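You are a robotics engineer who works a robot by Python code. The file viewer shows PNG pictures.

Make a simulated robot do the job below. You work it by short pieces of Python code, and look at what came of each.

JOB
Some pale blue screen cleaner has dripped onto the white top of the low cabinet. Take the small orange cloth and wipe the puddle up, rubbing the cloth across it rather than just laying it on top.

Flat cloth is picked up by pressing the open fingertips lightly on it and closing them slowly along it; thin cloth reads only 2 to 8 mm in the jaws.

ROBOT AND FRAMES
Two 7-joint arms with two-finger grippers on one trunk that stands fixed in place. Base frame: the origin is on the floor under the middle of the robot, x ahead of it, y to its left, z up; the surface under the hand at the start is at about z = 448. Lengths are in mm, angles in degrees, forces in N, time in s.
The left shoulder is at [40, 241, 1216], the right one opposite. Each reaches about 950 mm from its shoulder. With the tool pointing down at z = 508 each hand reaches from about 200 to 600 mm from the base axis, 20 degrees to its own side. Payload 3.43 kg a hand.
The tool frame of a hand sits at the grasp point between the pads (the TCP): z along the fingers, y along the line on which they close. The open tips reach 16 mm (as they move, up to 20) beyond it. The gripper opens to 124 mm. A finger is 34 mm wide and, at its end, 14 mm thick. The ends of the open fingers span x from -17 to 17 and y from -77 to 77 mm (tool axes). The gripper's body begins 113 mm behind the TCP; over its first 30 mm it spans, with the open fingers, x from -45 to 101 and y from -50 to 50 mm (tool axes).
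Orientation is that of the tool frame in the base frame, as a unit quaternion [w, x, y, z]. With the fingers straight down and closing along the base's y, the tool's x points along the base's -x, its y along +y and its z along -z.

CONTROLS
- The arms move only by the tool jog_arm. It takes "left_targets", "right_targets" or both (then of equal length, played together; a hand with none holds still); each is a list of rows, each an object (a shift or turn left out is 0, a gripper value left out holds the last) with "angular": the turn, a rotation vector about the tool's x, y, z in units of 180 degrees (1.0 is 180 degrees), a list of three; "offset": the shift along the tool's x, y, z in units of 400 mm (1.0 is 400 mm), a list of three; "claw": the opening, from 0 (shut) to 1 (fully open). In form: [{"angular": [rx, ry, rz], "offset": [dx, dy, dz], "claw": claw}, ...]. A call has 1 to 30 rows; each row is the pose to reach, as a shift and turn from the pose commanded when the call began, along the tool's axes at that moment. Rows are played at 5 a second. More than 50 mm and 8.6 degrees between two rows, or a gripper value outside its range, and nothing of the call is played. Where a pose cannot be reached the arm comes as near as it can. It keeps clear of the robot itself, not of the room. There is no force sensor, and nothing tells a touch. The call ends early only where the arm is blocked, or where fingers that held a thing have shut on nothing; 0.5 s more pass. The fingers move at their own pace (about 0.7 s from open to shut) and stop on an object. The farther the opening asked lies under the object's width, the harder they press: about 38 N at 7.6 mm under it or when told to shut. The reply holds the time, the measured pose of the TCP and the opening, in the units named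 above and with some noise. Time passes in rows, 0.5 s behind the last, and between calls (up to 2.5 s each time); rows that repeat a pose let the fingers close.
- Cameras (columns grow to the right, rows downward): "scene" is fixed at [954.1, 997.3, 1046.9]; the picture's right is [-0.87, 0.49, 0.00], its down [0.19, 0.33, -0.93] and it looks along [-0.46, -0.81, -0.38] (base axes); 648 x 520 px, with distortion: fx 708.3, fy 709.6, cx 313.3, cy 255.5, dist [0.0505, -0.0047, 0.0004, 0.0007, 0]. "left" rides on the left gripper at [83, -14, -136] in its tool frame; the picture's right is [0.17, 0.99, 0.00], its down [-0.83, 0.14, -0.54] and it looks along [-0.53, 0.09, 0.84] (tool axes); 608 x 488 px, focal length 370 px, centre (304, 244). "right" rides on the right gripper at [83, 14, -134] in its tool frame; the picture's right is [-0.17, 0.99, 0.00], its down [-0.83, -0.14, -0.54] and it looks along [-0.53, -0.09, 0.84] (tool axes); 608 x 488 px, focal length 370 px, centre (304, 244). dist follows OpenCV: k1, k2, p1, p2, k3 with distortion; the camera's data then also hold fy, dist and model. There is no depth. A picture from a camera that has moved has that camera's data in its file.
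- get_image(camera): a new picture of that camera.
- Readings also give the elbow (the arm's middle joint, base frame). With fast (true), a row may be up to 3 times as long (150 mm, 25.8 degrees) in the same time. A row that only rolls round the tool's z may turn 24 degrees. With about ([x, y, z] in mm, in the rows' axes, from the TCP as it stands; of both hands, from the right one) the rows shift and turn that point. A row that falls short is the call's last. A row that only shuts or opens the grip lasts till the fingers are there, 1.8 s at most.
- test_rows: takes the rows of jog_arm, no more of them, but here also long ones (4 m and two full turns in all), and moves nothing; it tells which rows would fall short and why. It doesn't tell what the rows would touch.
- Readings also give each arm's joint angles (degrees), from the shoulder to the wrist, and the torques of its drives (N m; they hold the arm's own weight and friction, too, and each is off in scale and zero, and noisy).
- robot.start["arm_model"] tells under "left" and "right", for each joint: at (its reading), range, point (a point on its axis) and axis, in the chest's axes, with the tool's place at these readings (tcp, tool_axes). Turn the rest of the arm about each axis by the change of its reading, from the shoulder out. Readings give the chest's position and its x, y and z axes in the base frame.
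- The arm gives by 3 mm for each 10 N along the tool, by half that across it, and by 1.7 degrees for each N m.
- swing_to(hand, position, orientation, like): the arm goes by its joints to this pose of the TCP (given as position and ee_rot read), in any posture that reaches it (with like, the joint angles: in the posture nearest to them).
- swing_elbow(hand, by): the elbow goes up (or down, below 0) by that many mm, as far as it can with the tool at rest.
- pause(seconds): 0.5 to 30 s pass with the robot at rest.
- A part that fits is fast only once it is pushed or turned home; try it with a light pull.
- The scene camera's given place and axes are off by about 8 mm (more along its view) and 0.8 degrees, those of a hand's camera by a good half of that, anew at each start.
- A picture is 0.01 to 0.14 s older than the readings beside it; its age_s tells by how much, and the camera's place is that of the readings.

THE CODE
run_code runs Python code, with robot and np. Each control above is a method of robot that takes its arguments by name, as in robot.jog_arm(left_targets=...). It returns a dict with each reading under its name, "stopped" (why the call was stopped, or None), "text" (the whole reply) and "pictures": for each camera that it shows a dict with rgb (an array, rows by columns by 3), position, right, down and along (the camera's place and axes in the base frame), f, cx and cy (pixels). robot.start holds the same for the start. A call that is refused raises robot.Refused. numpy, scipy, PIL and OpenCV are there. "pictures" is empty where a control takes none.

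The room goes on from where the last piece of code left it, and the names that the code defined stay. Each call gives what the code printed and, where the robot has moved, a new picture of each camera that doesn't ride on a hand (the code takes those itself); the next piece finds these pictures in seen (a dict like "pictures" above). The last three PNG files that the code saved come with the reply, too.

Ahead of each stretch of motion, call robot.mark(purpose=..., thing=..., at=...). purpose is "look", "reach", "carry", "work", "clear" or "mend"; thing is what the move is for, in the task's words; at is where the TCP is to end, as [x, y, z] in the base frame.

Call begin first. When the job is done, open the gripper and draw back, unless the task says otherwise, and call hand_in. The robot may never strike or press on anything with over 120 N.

Request:
begin()

```text
The code runs in /workdir/runs/start0.
clock: 0.0
left_position: [495.6, 320.5, 689.3]
left_ee_rot: [0.001, -0.09, 0.996, 0.001]
left_gripper_width: 123.8
left_joint angles: [16.6, 20.6, -10.5, 89.1, 68.4, -127.4, 65.4]
left_joint torques: [12.37, 6.32, 2.81, 8.79, -0.23, 0.08, -0.01]
left_elbow: [168.6, 364.1, 896.8]
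right_position: [541.6, -157.0, 789.0]
right_ee_rot: [0.0, -0.09, 0.996, 0.001]
right_gripper_width: 124.1
right_joint angles: [50.3, 28.7, -60.2, 89.6, 95.9, -118.9, 79.7]
right_joint torques: [18.51, -0.24, 10.46, 4.61, -0.01, 0.16, -0.02]
right_elbow: [307.5, -392.6, 1014.5]
chest position: [0.3, -0.3, 1215.7]
chest axes: [[1.0, 0.0, 0.0], [0.0, 1.0, 0.0], [0.0, 0.0, 1.0]]
at 0 s; pictures: scene
```

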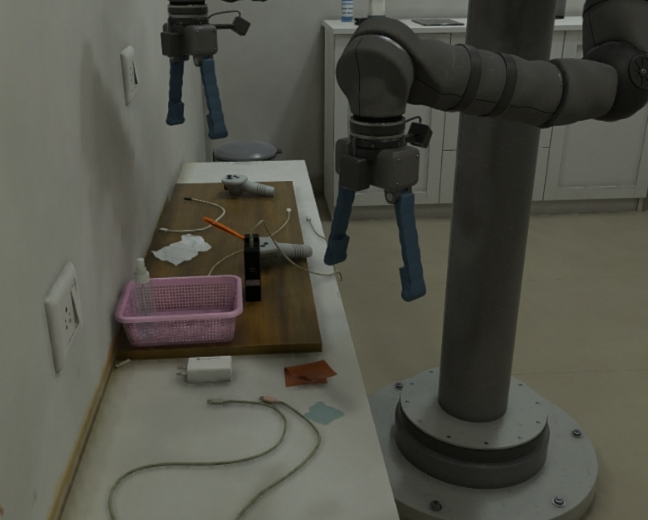

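```python
from PIL import Image
print(robot.start.keys())
s=robot.start['pictures']['scene']
print({k:v for k,v in s.items() if k!='rgb'})
L=robot.get_image(camera='left'); l=L['pictures']['left']
print(L['text'])
print({k:v for k,v in l.items() if k!='rgb'})
R=robot.get_image(camera='right'); r=R['pictures']['right']
Image.fromarray(l['rgb']).save('l.png');Image.fromarray(r['rgb']).save('r.png')
Image.fromarray(s['rgb']).crop((220,320,400,470)).resize((1080,900),Image.BICUBIC).save('s.png')
```

```text
dict_keys(['stopped', 'text', 'clock', 'left_position', 'left_ee_rot', 'left_gripper_width', 'left_joint angles', 'left_joint torques', 'left_elbow', 'right_position', 'right_ee_rot', 'right_gripper_width', 'right_joint angles', 'right_joint torques', 'right_elbow', 'chest position', 'chest axes', 'pictures', 'arm_model'])
{'position': array([ 954.1,  997.3, 1046.9]), 'right': array([-0.8697,  0.4935,  0.    ]), 'down': array([ 0.1865,  0.3287, -0.9258]), 'along': array([-0.4569, -0.8052, -0.378 ]), 'f': 708.3, 'cx': 313.3, 'cy': 255.5, 'fy': 709.6, 'dist': array([ 0.0505, -0.0047,  0.0004,  0.0007,  0.    ]), 'model': 'radial', 'age_s': 0.024}
taken
{'position': array([418.6, 291.9, 824.5]), 'right': array([-3.410e-01,  9.401e-01, -5.000e-04]), 'down': array([0.7921, 0.2877, 0.5383]), 'along': array([ 0.5062,  0.1831, -0.8428]), 'f': 370.2, 'cx': 304.0, 'cy': 244.0, 'age_s': 0.03}
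at 0 s; pictures: l.png, r.png, s.png
```

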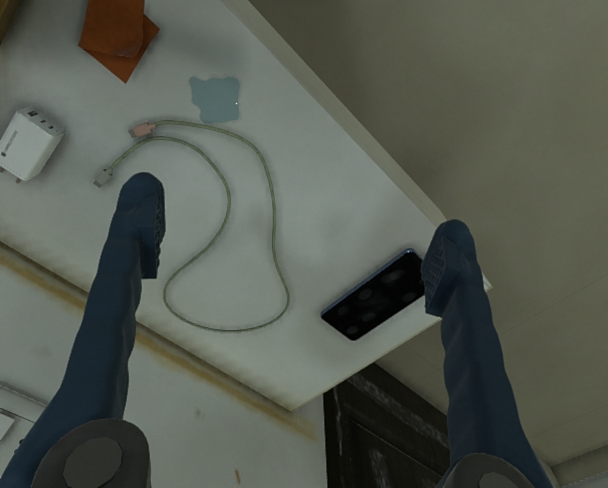

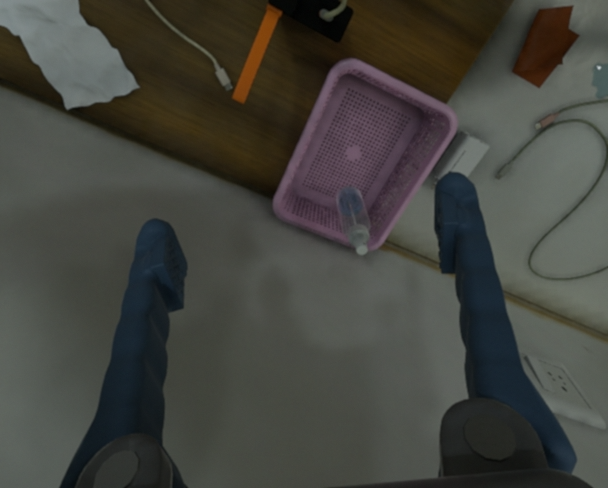

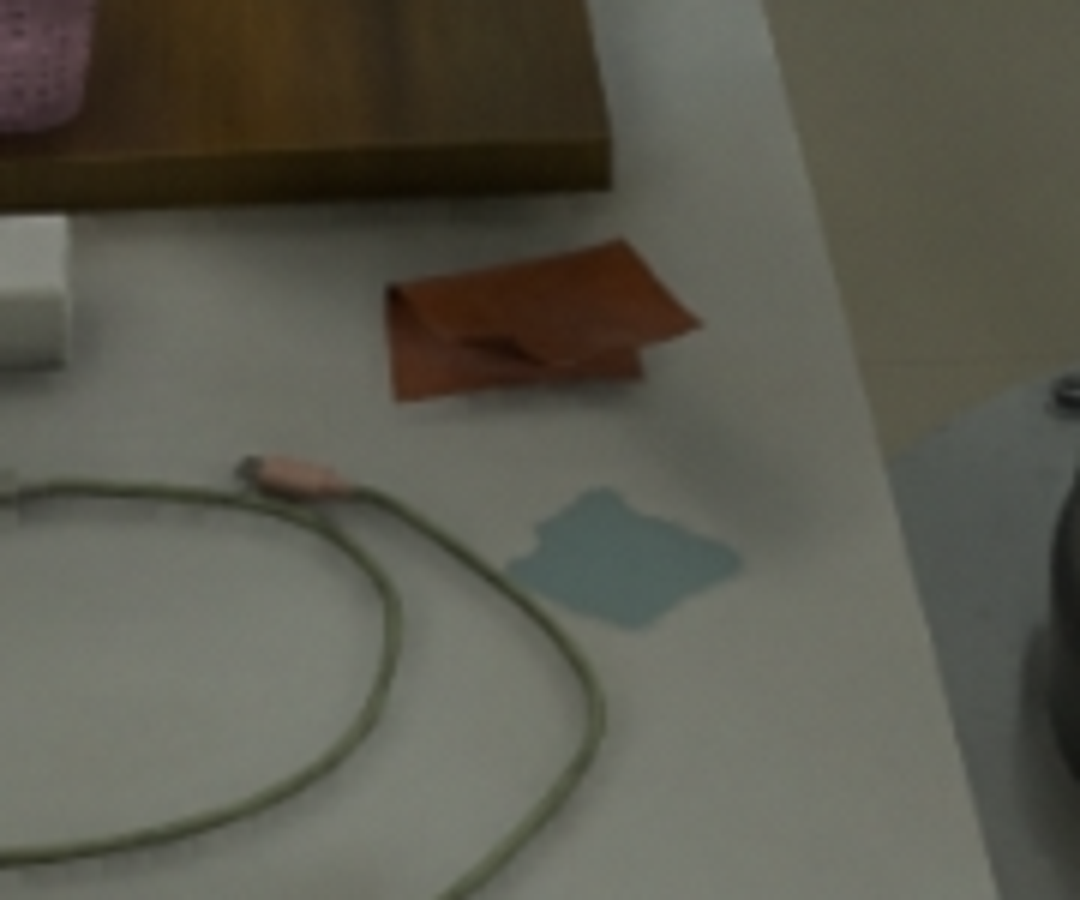

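```python
import cv2
from scipy.spatial.transform import Rotation as Rot
def K(c): return np.array([[c['f'],0,c['cx']],[0,c.get('fy',c['f']),c['cy']],[0,0,1.]])
def Rc(c): return np.array([c['right'],c['down'],c['along']])
def ray(c,u,v):
    p=cv2.undistortPoints(np.array([[[u,v]]],float),K(c),np.array(c.get('dist',np.zeros(5)),float))[0,0]
    d=Rc(c).T@np.array([p[0],p[1],1]); return np.array(c['position'],float),d/np.linalg.norm(d)
def onz(c,u,v,z=448):
    o,d=ray(c,u,v); return o+d*(z-o[2])/d[2]
def proj(c,P):
    P=np.array(P,float).reshape(-1,3); q=(P-c['position'])@Rc(c).T
    x=q[:,0]/q[:,2];y=q[:,1]/q[:,2]
    k1,k2,p1,p2,k3=c.get('dist',np.zeros(5)); r2=x*x+y*y; g=1+k1*r2+k2*r2**2+k3*r2**3
    xd=x*g+2*p1*x*y+p2*(r2+2*x*x); yd=y*g+p1*(r2+2*y*y)+2*p2*x*y
    return np.stack([xd*c['f']+c['cx'],yd*c.get('fy',c['f'])+c['cy']],1)
def tri(*obs):
    A=np.zeros((3,3));b=np.zeros(3)
    for c,u,v in obs:
        o,d=ray(c,u,v);M=np.eye(3)-np.outer(d,d);A+=M;b+=M@o
    p=np.linalg.solve(A,b)
    return p.round(1),[(proj(c,p)[0]-[u,v]).round(1) for c,u,v in obs]
def top(c,x0=300,x1=650,y0=0,y1=350,z=448,k=3,gain=1.5):
    xs=np.arange(x1,x0,-1/k);ys=np.arange(y1,y0,-1/k)
    X,Y=np.meshgrid(xs,ys,indexing='ij')
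    uv=proj(c,np.stack([X,Y,X*0+z],-1)).reshape(X.shape+(2,)).astype(np.float32)
    im=cv2.remap(c['rgb'],uv[...,0],uv[...,1],cv2.INTER_CUBIC)
    im=np.clip(im*gain,0,255).astype(np.uint8).copy()
    for x in range(int(np.ceil(x0/50))*50,x1,50):
        r_=int((x1-x)*k);cv2.line(im,(0,r_),(im.shape[1],r_),(255,255,0),1);cv2.putText(im,f'x{x}',(2,r_-3),0,.5,(255,255,0))
    for y in range(int(np.ceil(y0/50))*50,y1,50):
        c_=int((y1-y)*k);cv2.line(im,(c_,0),(c_,im.shape[0]),(255,255,0),1);cv2.putText(im,f'y{y}',(c_+2,14),0,.5,(255,255,0))
    return im
for n,c in (('s',s),('l',l),('r',r)): Image.fromarray(top(c)).save(f't{n}.png')
def sc(u,v): return (s,220+(u+.5)/6-.5,320+(v+.5)/6-.5)
print('plug',tri(sc(295,478),(l,143,130),(r,547,121)))
print('cloth corner',tri(sc(396,402),(l,126,83),(r,539,87)))
print('cloth corner2',tri(sc(646,379),(l,160,30),(r,579,36)))
print('puddle',tri(sc(622,560),(l,217,98)))
```

```text
plug (array([572.5, 166.4, 436.2]), [array([-7.1,  2.7]), array([-3.9, -5.3]), array([ 8.9, -4.5])])
cloth corner (array([532.5, 143.9, 432.4]), [array([-7.1,  3. ]), array([-4.3, -6.6]), array([ 9.3, -4.9])])
cloth corner2 (array([474.9, 170.4, 434.7]), [array([-8.4,  3.7]), array([-3.3, -7.4]), array([12. , -7.7])])
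puddle (array([513.6, 240.7, 443.2]), [array([-3.3, -1.2]), array([ 4.4, -2.8])])
at 0 s; pictures: ts.png, tl.png, tr.png
```

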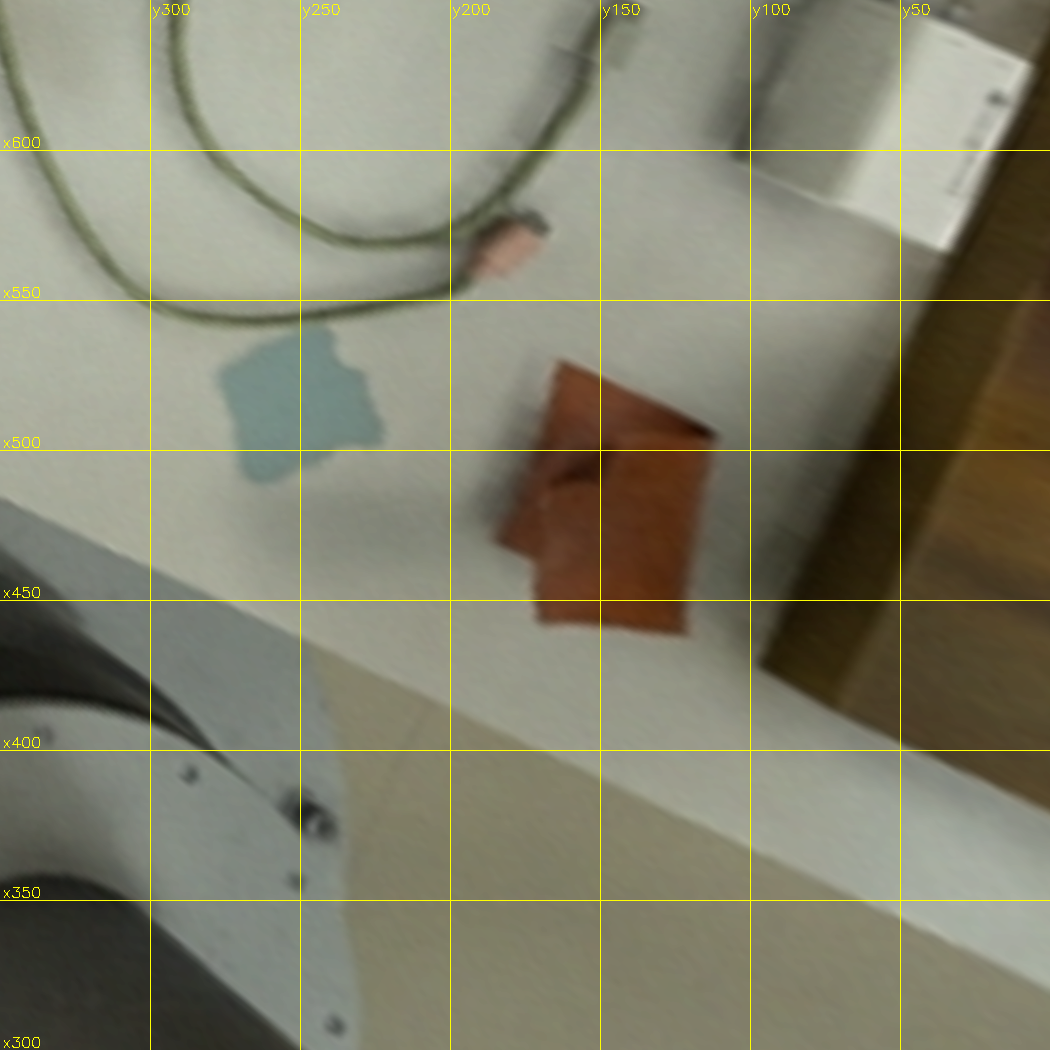

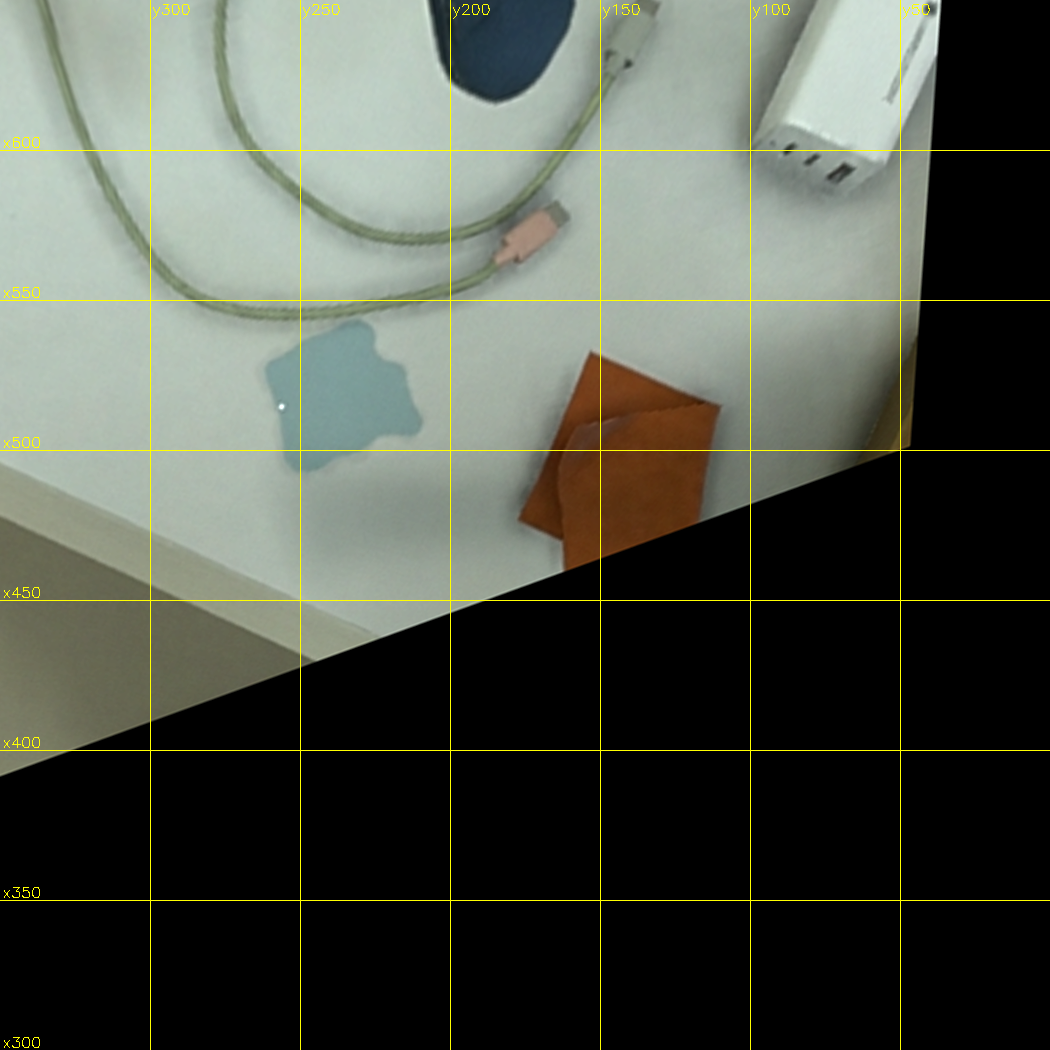

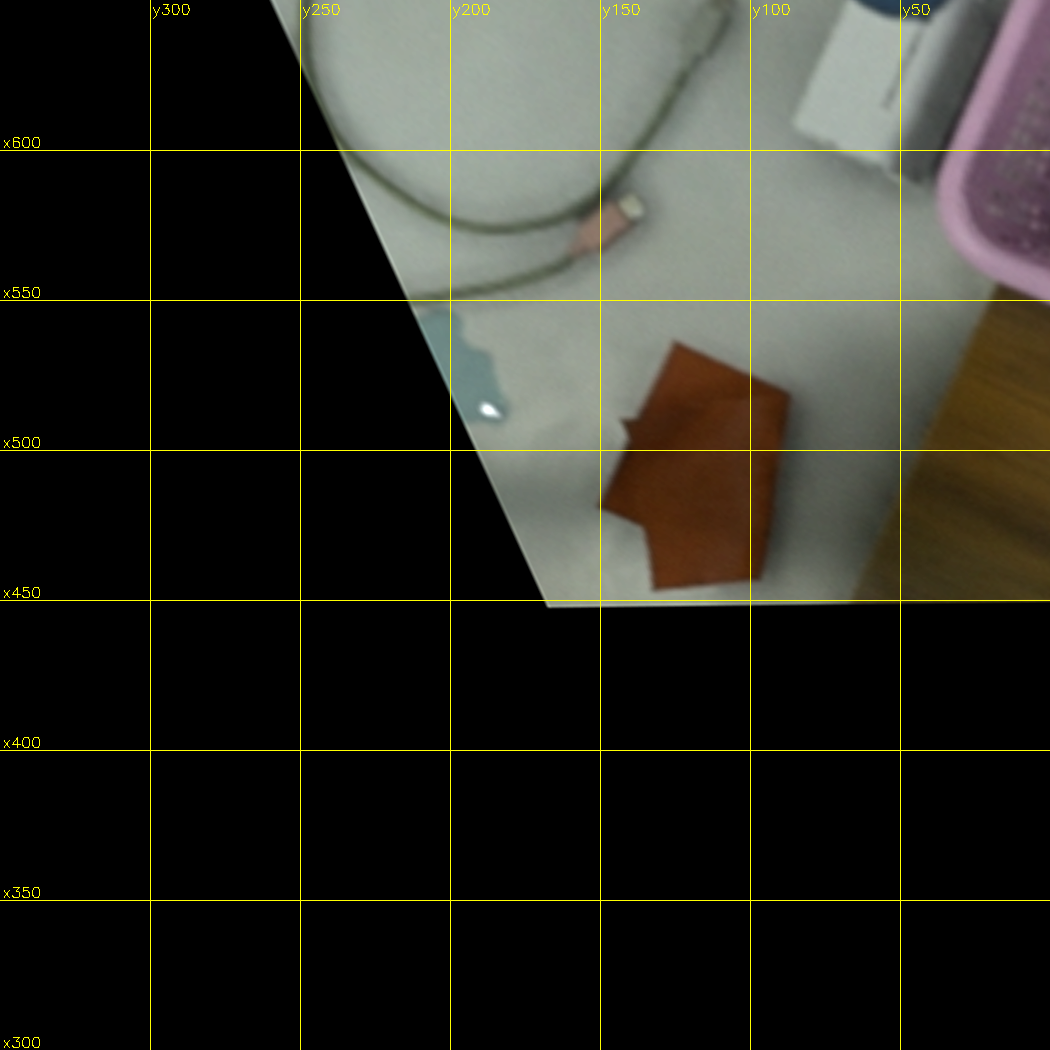

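```python
def shot(cam,n=5):
    ps=[robot.get_image(camera=cam)['pictures'][cam] for i in range(n)]
    c=dict(ps[-1]); c['rgb']=np.mean([p['rgb'] for p in ps],0).round().astype(np.uint8)
    for k in ('position','right','down','along'): c[k]=np.mean([p[k] for p in ps],0)
    return c
def zoom(c,box,k,name,gain=1.7):
    im=Image.fromarray(np.clip(c['rgb']*gain,0,255).astype(np.uint8)).crop(box)
    im.resize((im.width*k,im.height*k),Image.BICUBIC).save(name)
s0=shot('scene');l0=shot('left');r0=shot('right')
zoom(s0,(160,330,360,450),6,'s.png');zoom(l0,(0,0,260,200),5,'l.png');zoom(r0,(428,0,608,200),5,'r.png')
print(robot.start['arm_model']['left'])
```

```text
{'at': [16.57, 20.56, -10.51, 89.1, 68.36, -127.37, 65.37], 'range': [[-66.0, 170.0], [-23.0, 147.0], [-147.0, 147.0], [2.0, 144.0], [-164.0, 164.0], [-164.0, 164.0], [-172.0, 172.0]], 'point': [[40.0, 168.3, 0.0], [40.0, 241.2, 0.0], [69.3, 279.8, -98.6], [167.8, 364.6, -321.8], [278.4, 358.0, -328.2], [496.7, 320.6, -281.8], [496.7, 320.6, -336.8]], 'axis': [[0.0, -1.0, 0.0], [0.9585, 0.0, 0.2852], [-0.2671, -0.3512, 0.8974], [-0.0764, -0.9206, -0.383], [-0.9647, 0.1653, -0.2049], [-0.7097, -0.4961, 0.5002], [0.0, 0.0, 1.0]], 'slides': [False, False, False, False, False, False, False], 'tcp': [496.7, 320.6, -526.8], 'tool_axes': [[-0.9838, -0.1793, 0.0], [-0.1793, 0.9838, 0.0], [0.0, 0.0, -1.0]]}
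at 0 s; pictures: s.png, l.png, r.png
```

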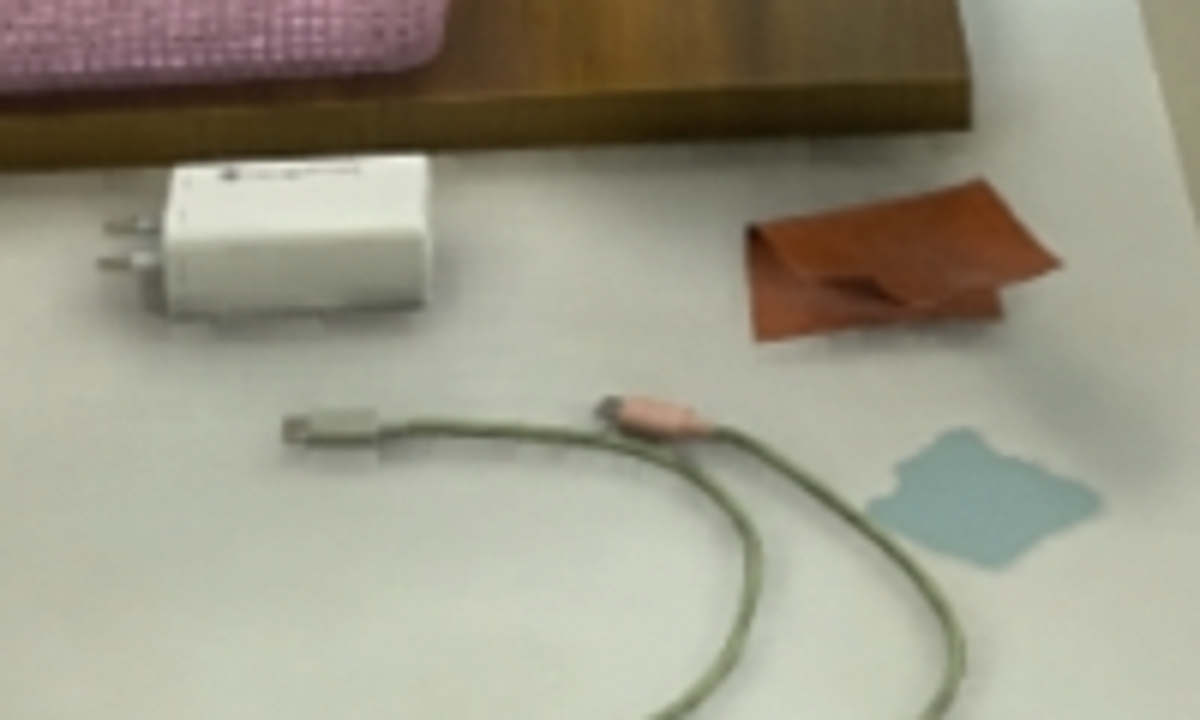

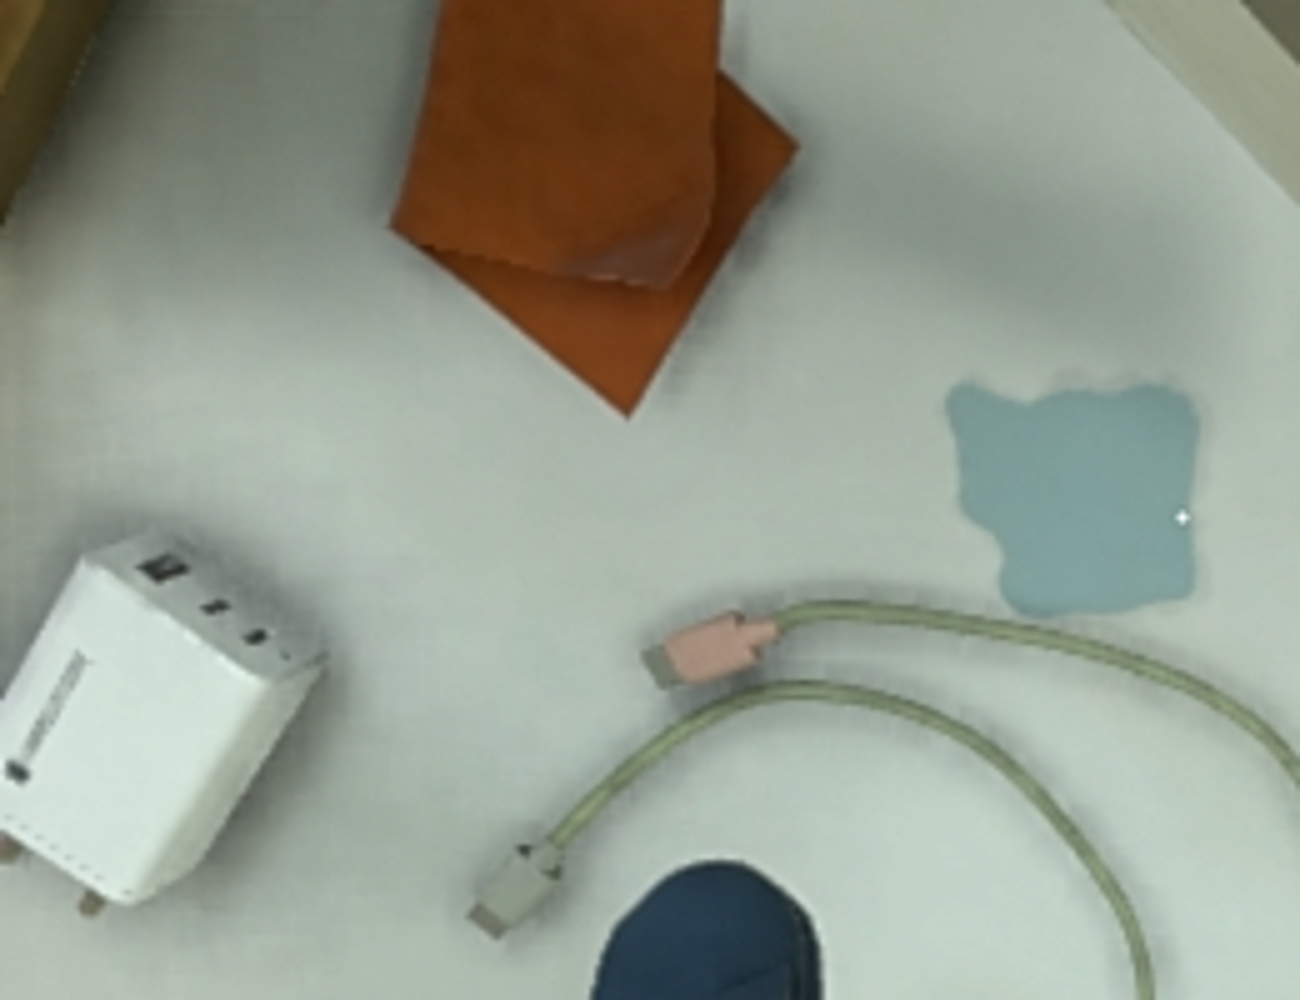

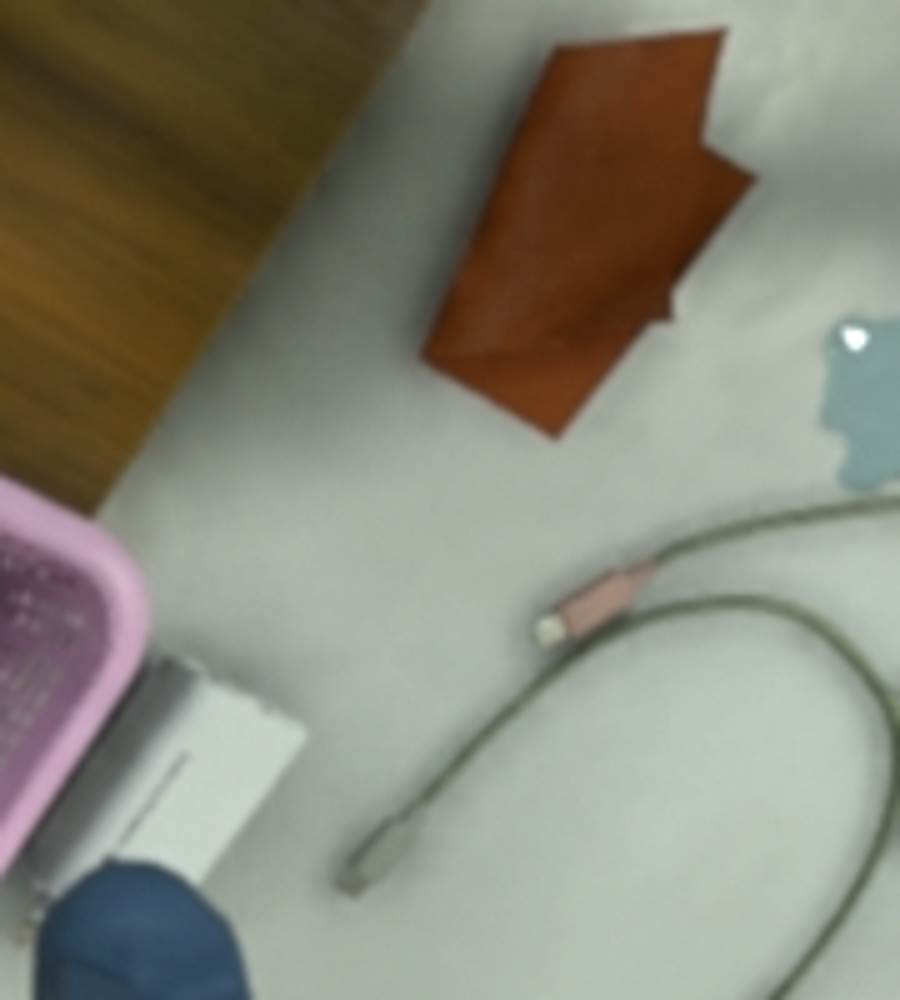

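```python
def q2R(q): return Rot.from_quat([q[1],q[2],q[3],q[0]])
def down(yaw): return Rot.from_euler('z',yaw,degrees=True)*Rot.from_matrix(np.diag([-1.,1,-1]))
print(L.keys())
cmd={'p':np.array(robot.start['left_position'],float),'R':down(10.33),'w':124.}
def rows_of(path):
    out=[]
    for p,R_,w in path:
        d={'offset':(cmd['R'].inv().apply(np.array(p,float)-cmd['p'])/400).tolist(),'angular':((cmd['R'].inv()*R_).as_rotvec()/np.pi).tolist()}
        if w is not None: d['claw']=float(np.clip(w/124,0,1))
        out.append(d)
    return out
log=[]
def play(path):
    res=robot.jog_arm(left_targets=rows_of(path))
    if res['stopped'] is None:
        cmd['p']=np.array(path[-1][0],float);cmd['R']=path[-1][1]
        if path[-1][2] is not None: cmd['w']=path[-1][2]
    log.append((dict(cmd),res))
    print('stopped',res['stopped'],'cmd',cmd['p'].round(1))
    for k in ('clock','left_position','left_ee_rot','left_gripper_width','left_joint angles','left_joint torques'): print(' ',k,res[k])
    return res
def ease(t): return t*t*(3-2*t)
def line(p,R_,w,n):
    dr=(R_*cmd['R'].inv()).as_rotvec()
    return [(cmd['p']+(np.array(p)-cmd['p'])*ease(t),Rot.from_rotvec(dr*ease(t))*cmd['R'],None if w is None else cmd['w']+(w-cmd['w'])*ease(t)) for t in np.arange(1,n+1)/n]
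for yaw in (81,-99):
    path=line([494,138,530],down(yaw),40,14 if yaw>0 else 20)
    t=robot.test_rows(left_targets=rows_of(path+[([494,138,445],down(yaw),None),([530,280,445],down(yaw),None),([495,280,445],down(yaw),None)]))
    print(yaw,t['text'])
```

```text
dict_keys(['stopped', 'text', 'taken', 'pictures'])
81 left hand would fall short: row 16 (row 16: the arm is stretched; short by 122.0 mm and 0.0 degrees; another posture of the arm reaches the last pose)
-99 left hand would fall short: row 22 (row 22: the arm is stretched; short by 136.0 mm and 0.0 degrees; another posture of the arm reaches the last pose)
at 0 s; pictures: scene
```

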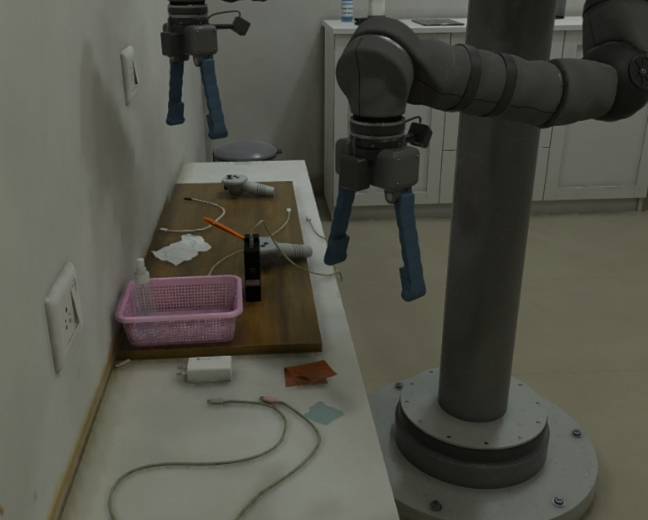

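```python
def pose(yaw,tilt): return Rot.from_euler('z',yaw,degrees=True)*Rot.from_euler('y',-tilt,degrees=True)*down(0)
print(pose(0,15).as_matrix().round(2))
for tilt in (6,9,12,15,18):
    R_=pose(-9,tilt)
    path=line([480,138,530],R_,40,10)
    t=robot.test_rows(left_targets=rows_of(path+[([494,138,442],R_,None),([540,190,442],R_,None),([535,285,442],R_,None),([495,280,442],R_,None)]))
    print(tilt,t['text'])
zoom(s0,(300,180,450,320),7,'s.png',2.2);zoom(l0,(90,160,190,300),7,'l.png',2.5);zoom(l0,(400,200,500,340),7,'r.png',2.5)
am=robot.start['arm_model']['left']
def fk(q):
    Rm=np.eye(3);t=np.zeros(3);ax=[];pt=[]
    for i in range(7):
        a=np.array(am['axis'][i]);p=np.array(am['point'][i])
        ax.append(Rm@a);pt.append(Rm@p+t)
        Ri=Rot.from_rotvec(a/np.linalg.norm(a)*np.radians(q[i]-am['at'][i])).as_matrix()
        t=t+Rm@(p-Ri@p);Rm=Rm@Ri
    tcp=Rm@am['tcp']+t
    J=np.array([np.cross(a,tcp-p) for a,p in zip(ax,pt)])/1000
    return tcp+[0,0,1215.7],Rm@np.array(am['tool_axes']).T,J,np.array(pt)
for e in (2,10,20,30,40,50,60):
    q=list(am['at']);q[3]=e;pt=fk(q)[3];print(e,np.linalg.norm(pt[5]-pt[1]))
```

```text
[[-0.97  0.    0.26]
 [ 0.    1.    0.  ]
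 [-0.26  0.   -0.97]]
6 left hand would fall short: row 12, 13 (row 12: the arm is stretched; short by 32.0 mm and 0.0 degrees; another posture of the arm reaches the last pose)
9 left hand would fall short: row 12, 13 (row 12: the arm is stretched; short by 12.0 mm and 0.0 degrees; another posture of the arm reaches the last pose)
12 every row is in reach
15 every row is in reach
18 every row is in reach
2 700.0045511110028
10 701.8115371275345
20 699.2735072345107
30 691.4257996300527
40 678.3285630165095
50 660.0822256965218
60 636.826801280267
at 0 s; pictures: scene, s.png, l.png, r.png
```

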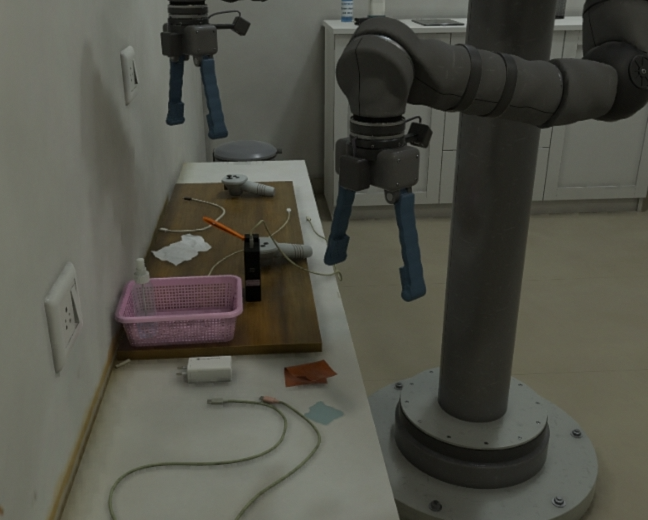

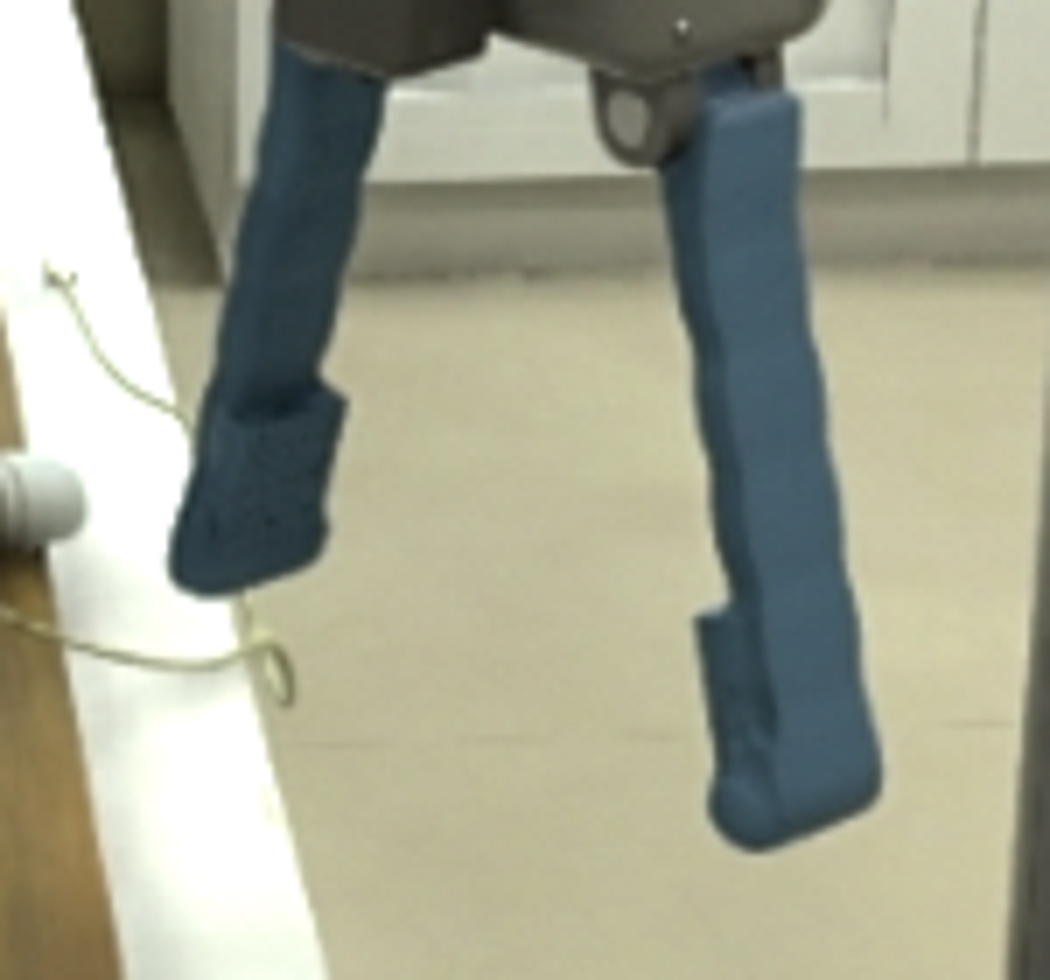

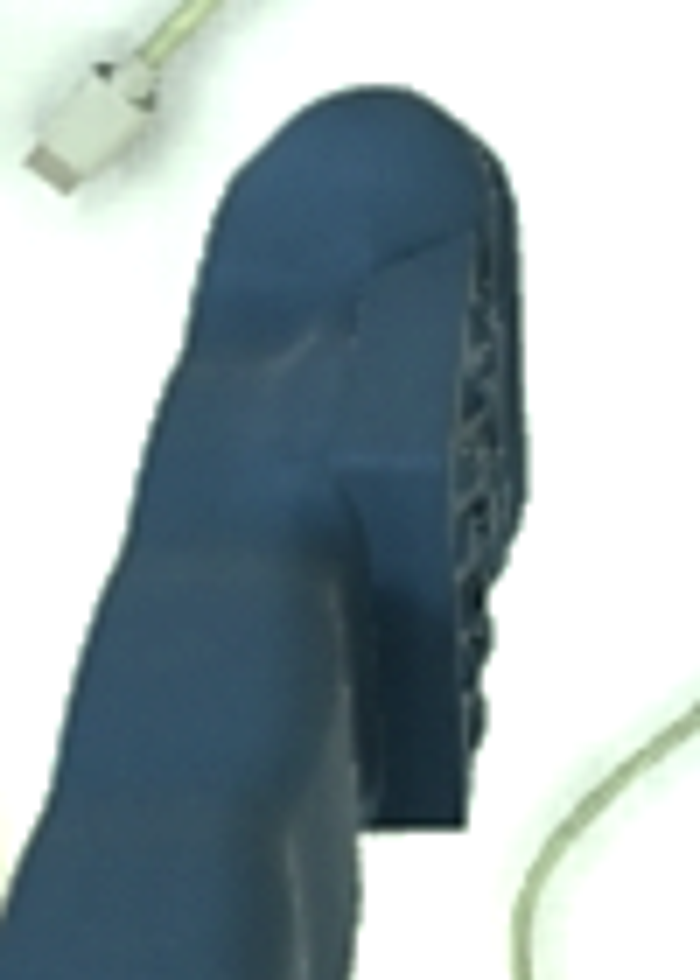

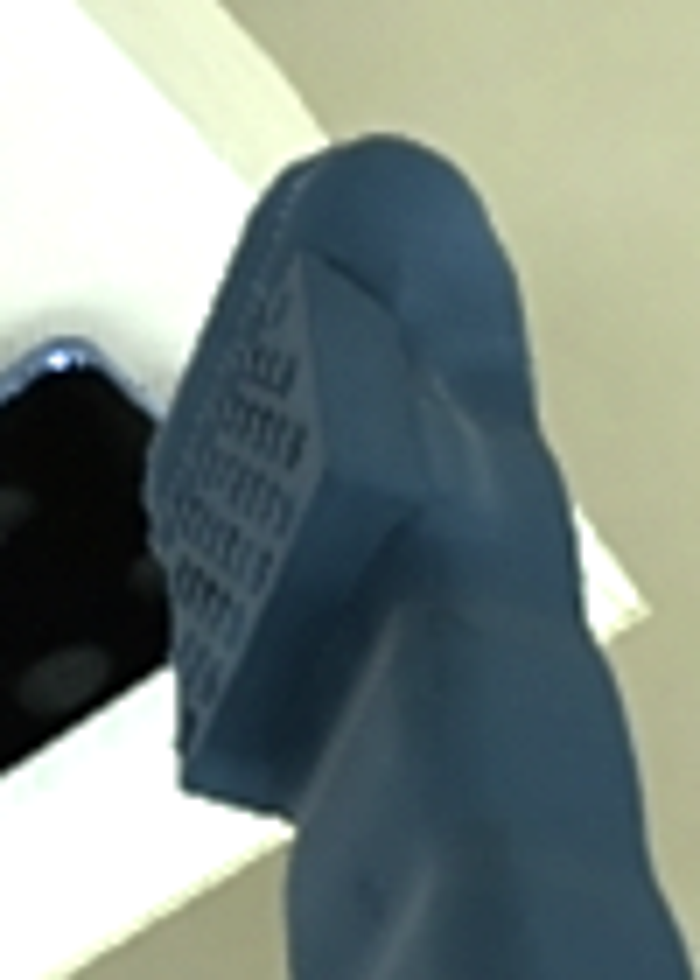

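```python
Rg=pose(15,8)
pg=np.array([497,137,452.])
pre=pg-Rg.apply([0,0,92])
path=line(pre,Rg,32,10)
print(robot.test_rows(left_targets=rows_of(path+[(pg-[0,0,8],Rg,None)]))['text'])
robot.mark(purpose='reach',thing='small orange cloth',at=pg.tolist())
res=play(path)
l1=shot('left');s1=shot('scene');r1=shot('right')
zoom(l1,(0,0,608,488),2,'l.png');zoom(s1,(200,230,420,450),5,'s.png',2);zoom(r1,(408,0,608,200),5,'r.png')
```

```text
every row is in reach
stopped None cmd [484.6 133.7 543.1]
  clock 2.8
  left_position [485.4, 133.7, 542.1]
  left_ee_rot [0.07, -0.128, 0.989, 0.008]
  left_gripper_width 31.3
  left_joint angles [14.6, 5.6, -29.8, 70.4, 32.8, -88.8, 68.2]
  left_joint torques [11.25, -1.15, 1.03, 9.64, -0.18, 0.18, -0.03]
at 3 s; pictures: scene, l.png, s.png, r.png
```

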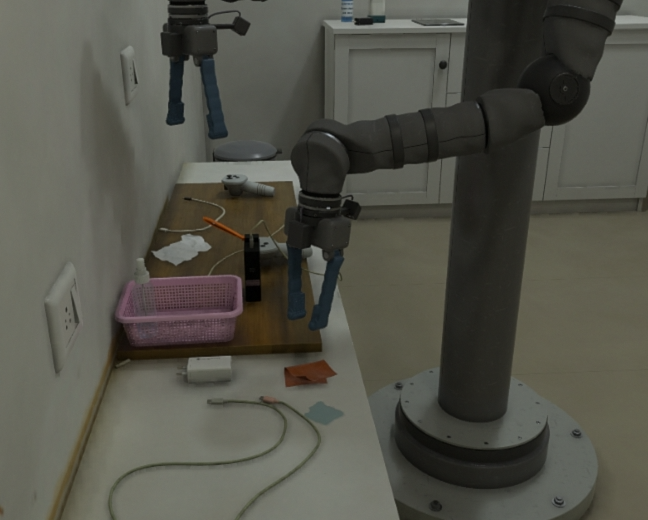

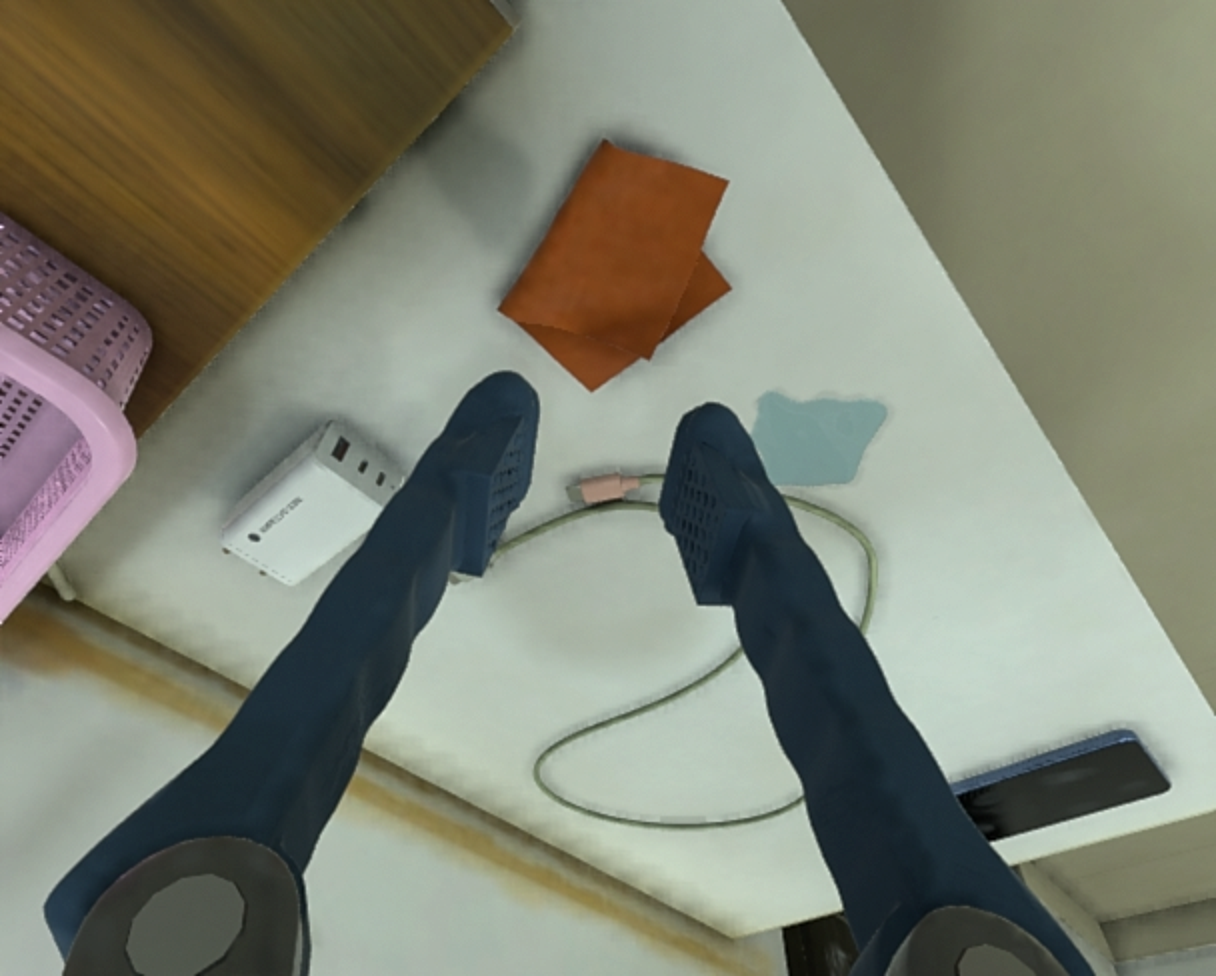

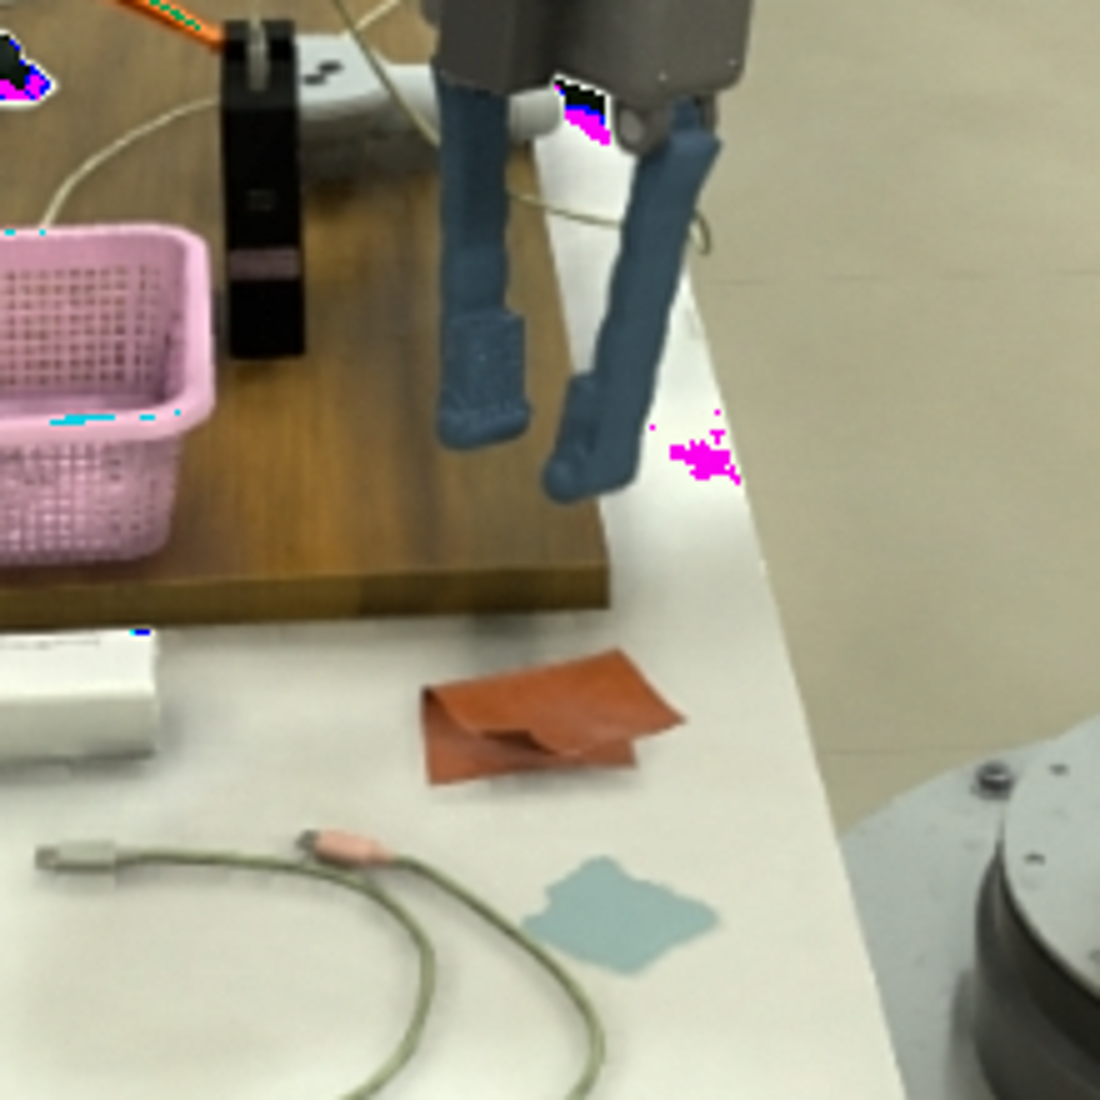

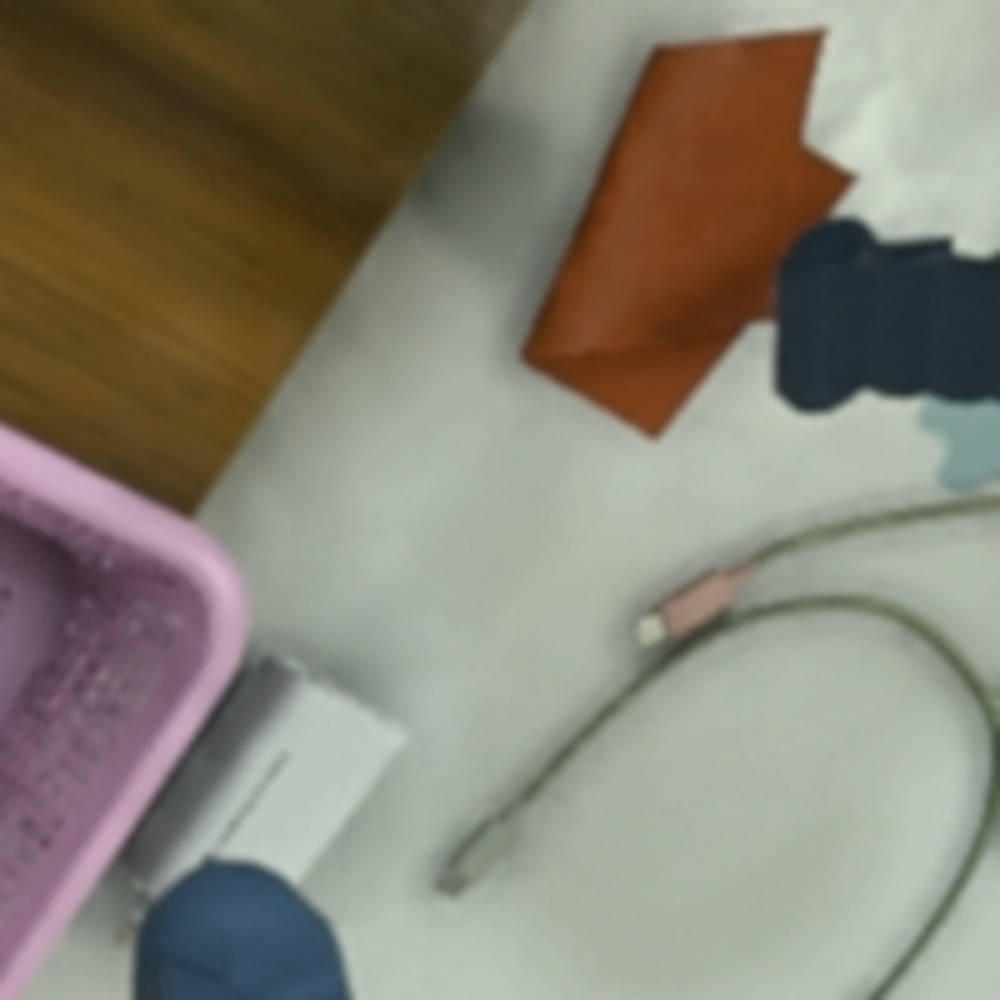

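```python
from scipy.optimize import least_squares
def Z(x0,y0,k): return lambda u,v:np.array([x0+u/k-.5,y0+v/k-.5])
zs=Z(160,330,6);zl=Z(0,0,5);zr=Z(428,0,5);z1=Z(0,0,2)
def tool_of(res): return np.array(res['left_position'],float),q2R(res['left_ee_rot']).as_matrix()
views={'s':(s0,'s'),'r':(r0,'r'),'l0':(l0,'l'),'l1':(l1,'l')}
obs={
'A':{'s':zs(756,341),'l0':zl(628,419),'r':zr(556,440),'l1':z1(592,392)},
'B':{'s':zs(1003,320),'l0':zl(800,147),'r':zr(760,177),'l1':z1(732,288)},
'C':{'s':zs(746,229),'l0':zl(388,228),'r':zr(420,356),'l1':z1(498,310)},
'D':{'s':zs(984,178),'r':zr(554,46),'l1':z1(605,139)},
'E':{'s':zs(1064,265),'r':zr(727,29),'l1':z1(729,181)},
'F':{'l0':zl(668,289),'r':zr(675,321),'l1':z1(651,359)},
'plug':{'s':zs(655,416),'l0':zl(708,650),'r':zr(598,603),'l1':z1(603,489)},
'gtip':{'s':zs(284,430),'l0':zl(482,927),'r':zr(347,890)},
'board':{'s':zs(969,77),'l1':z1(513,27)},
'logo':{'s':zs(230,174),'l0':zl(17,771),'l1':z1(254,537)},
'usb':{'l0':zl(162,568),'l1':z1(341,448)},
'usb3':{'l0':zl(256,637),'l1':z1(381,479)},
'corner':{'l0':np.array([293,411.5]),'l1':z1(735,938)},
}
# fingertip end-ball centres: (view, tool pose, sx, sy, opening, pixel)
T0=tool_of(robot.start);T1=tool_of(res)
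za=Z(300,180,7);zb=Z(200,230,5);zc_=Z(408,0,5)
tips=[('s',T0,-1,1,124,za(757,806)),('s',T0,-1,-1,124,za(210,556)),('s',T0,1,1,124,za(836,772)),('s',T0,1,-1,124,za(289,532)),
('s',T1,-1,1,31.3,zb(567,478)),('s',T1,-1,-1,31.3,zb(461,425)),('s',T1,1,-1,31.3,zb(507,416)),
('r',T1,-1,-1,31.3,zc_(817,370)),('r',T1,1,-1,31.3,zc_(820,283)),
('l0',T0,1,-1,124,Z(90,160,7)(372,228)),('l0',T0,1,1,124,Z(400,200,7)(385,255)),
('l1',T1,1,-1,31.3,z1(503,407)),('l1',T1,1,1,31.3,z1(711,437))]
def adj(c,e):
    c=dict(c);R_=Rc(c); c['position']=np.array(c['position'])+R_.T@e[:3]
    R2=Rot.from_rotvec(np.radians(e[3:])).as_matrix()@R_
    c['right'],c['down'],c['along']=R2;return c
def solve():
    names=list(obs)
    P0=np.array([tri(*[(views[v][0],*uv) for v,uv in obs[n].items()])[0] for n in names])
    def unpack(x): return {'s':x[:6],'l':x[6:12],'r':x[12:18]},x[18:22],x[22:].reshape(-1,3)
    def f(x):
        E,g,P=unpack(x);cs={v:adj(c,E[k]) for v,(c,k) in views.items()};out=[]
        for n,p in zip(names,P):
            for v,uv in obs[n].items(): out+=list((proj(cs[v],p)[0]-uv)/.6)
        for v,T,sx,sy,w,uv in tips:
            p=T[0]+T[1]@[sx*g[0],sy*(w/2+g[1]),g[2] if w>100 else g[3]]
            out+=list((proj(cs[v],p)[0]-uv)/(2.5 if v[0]=='l' else 1.))
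        out+=list(E['s']/[6,6,10,.6,.6,.6])+list(E['l']/[3,3,4,.35,.35,.35])+list(E['r']/[3,3,4,.35,.35,.35])+list((g-[9.5,7.5,8.5,12])/[1,1,1,1])
        return np.array(out)
    o=least_squares(f,np.r_[np.zeros(18),9.5,7.5,8.5,12,P0.ravel()],loss='soft_l1')
    E,g,P=unpack(o.x);sd=np.sqrt(np.diag(np.linalg.inv(o.jac.T@o.jac)))[22:].reshape(-1,3)
    print({k:v.round(2) for k,v in E.items()},g.round(1),'cost',o.cost)
    for n,p,d in zip(names,P,sd): print(n,p.round(1),d.round(1))
    print(o.fun.round(1))
    return E,dict(zip(names,P))
E,P=solve()
```

```text
{'s': array([-3.17,  1.61,  7.99,  0.43,  0.34,  0.04]), 'l': array([ 2.16, -1.58, -4.15, -0.41, -0.14,  0.03]), 'r': array([  1.85,  -0.94, -16.49,  -0.05,   0.03,  -0.14])} [ 9.3  8.1  8.5 12.3] cost 15.379106460650696
A [532.4 146.5 429.3] [0.9 0.7 1.3]
B [472.9 172.5 431.7] [0.8 0.7 1.3]
C [512.5 102.8 434.2] [0.8 0.7 1.4]
D [446.9 113.8 434.9] [0.8 0.7 1.7]
E [443.4 154.4 429.4] [0.8 0.8 1.4]
F [502.6 156.5 444. ] [0.8 0.7 1.3]
plug [571.7 168.7 433.3] [1.  0.8 1.3]
gtip [654.3 126.9 431.6] [1.2 1.  1.6]
board [429.5  80.4 445.7] [0.7 0.7 1.8]
logo [636.3  45.3 456.7] [1.2 0.9 1.4]
usb [589.1  66.3 442.3] [1.3 0.8 1.7]
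usb3 [597.3  84.  442.6] [1.3 0.8 1.6]
corner [991.9 481.8 426.1] [4.8 3.3 4.3]
[-0.3  0.1  0.  -0.3  0.3  0.4 -0.  -0.1  0.1 -0.1  0.1 -0.2 -0.5 -0.
  0.2  0.3  0.1 -0.6  0.2  0.3  0.2  0.5 -0.1 -0.5 -1.8  0.8  1.4 -0.3
 -0.3 -0.2  0.2 -0.1 -0.3 -0.   0.1  0.1 -0.1 -0.1 -0.3 -0.1  0.2  0.2
  0.1 -0.6  0.7 -0.1 -0.6 -0.1 -0.1  0.2  0.1 -0.1  0.1 -0.  -0.1  0.1
  0.9  0.1 -0.2  0.1  0.   0.4 -0.9  0.2  0.5 -0.1  0.2 -0.1 -0.1  0.1
 -0.2  0.2  0.2 -0.1 -0.9  0.7  0.9 -0.6  0.3 -0.1  0.  -0.1 -0.1  0.4
 -0.6 -0.2  0.1  0.2  0.2  0.4 -0.3 -0.1  0.2  0.2  0.4 -2.6 -0.3 -0.9
 -0.5  0.6  0.4  0.1 -0.1  0.3 -0.5  0.3  0.8  0.7  0.6  0.1  0.7 -0.5
 -1.  -1.2 -0.4  0.1  0.6 -0.3 -4.1 -0.2  0.1 -0.4 -0.2  0.6 -0.   0.3]
at 3 s; pictures: none, as the robot has not moved
```

```python
def zoom(c,box,k,name,gain=1.7):
    im=Image.fromarray(np.clip(c['rgb']*float(gain),0,255).astype(np.uint8)).crop(box)
    im.resize((im.width*k,im.height*k),Image.BICUBIC).save(name)
B_=dict(x0=400,x1=600,y0=60,y1=310,k=4)
Image.fromarray(top(adj(l1,E['l']),z=429.5,**B_)).save('tl.png')
Image.fromarray(top(adj(l0,E['l']),z=429.5,**B_)).save('tr.png')
Image.fromarray(top(adj(s0,E['s']),z=429.5,**B_)).save('ts.png')
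print(r0['f'],l0['f'])
```

```text
370.2 370.2
at 3 s; pictures: tl.png, tr.png, ts.png
```

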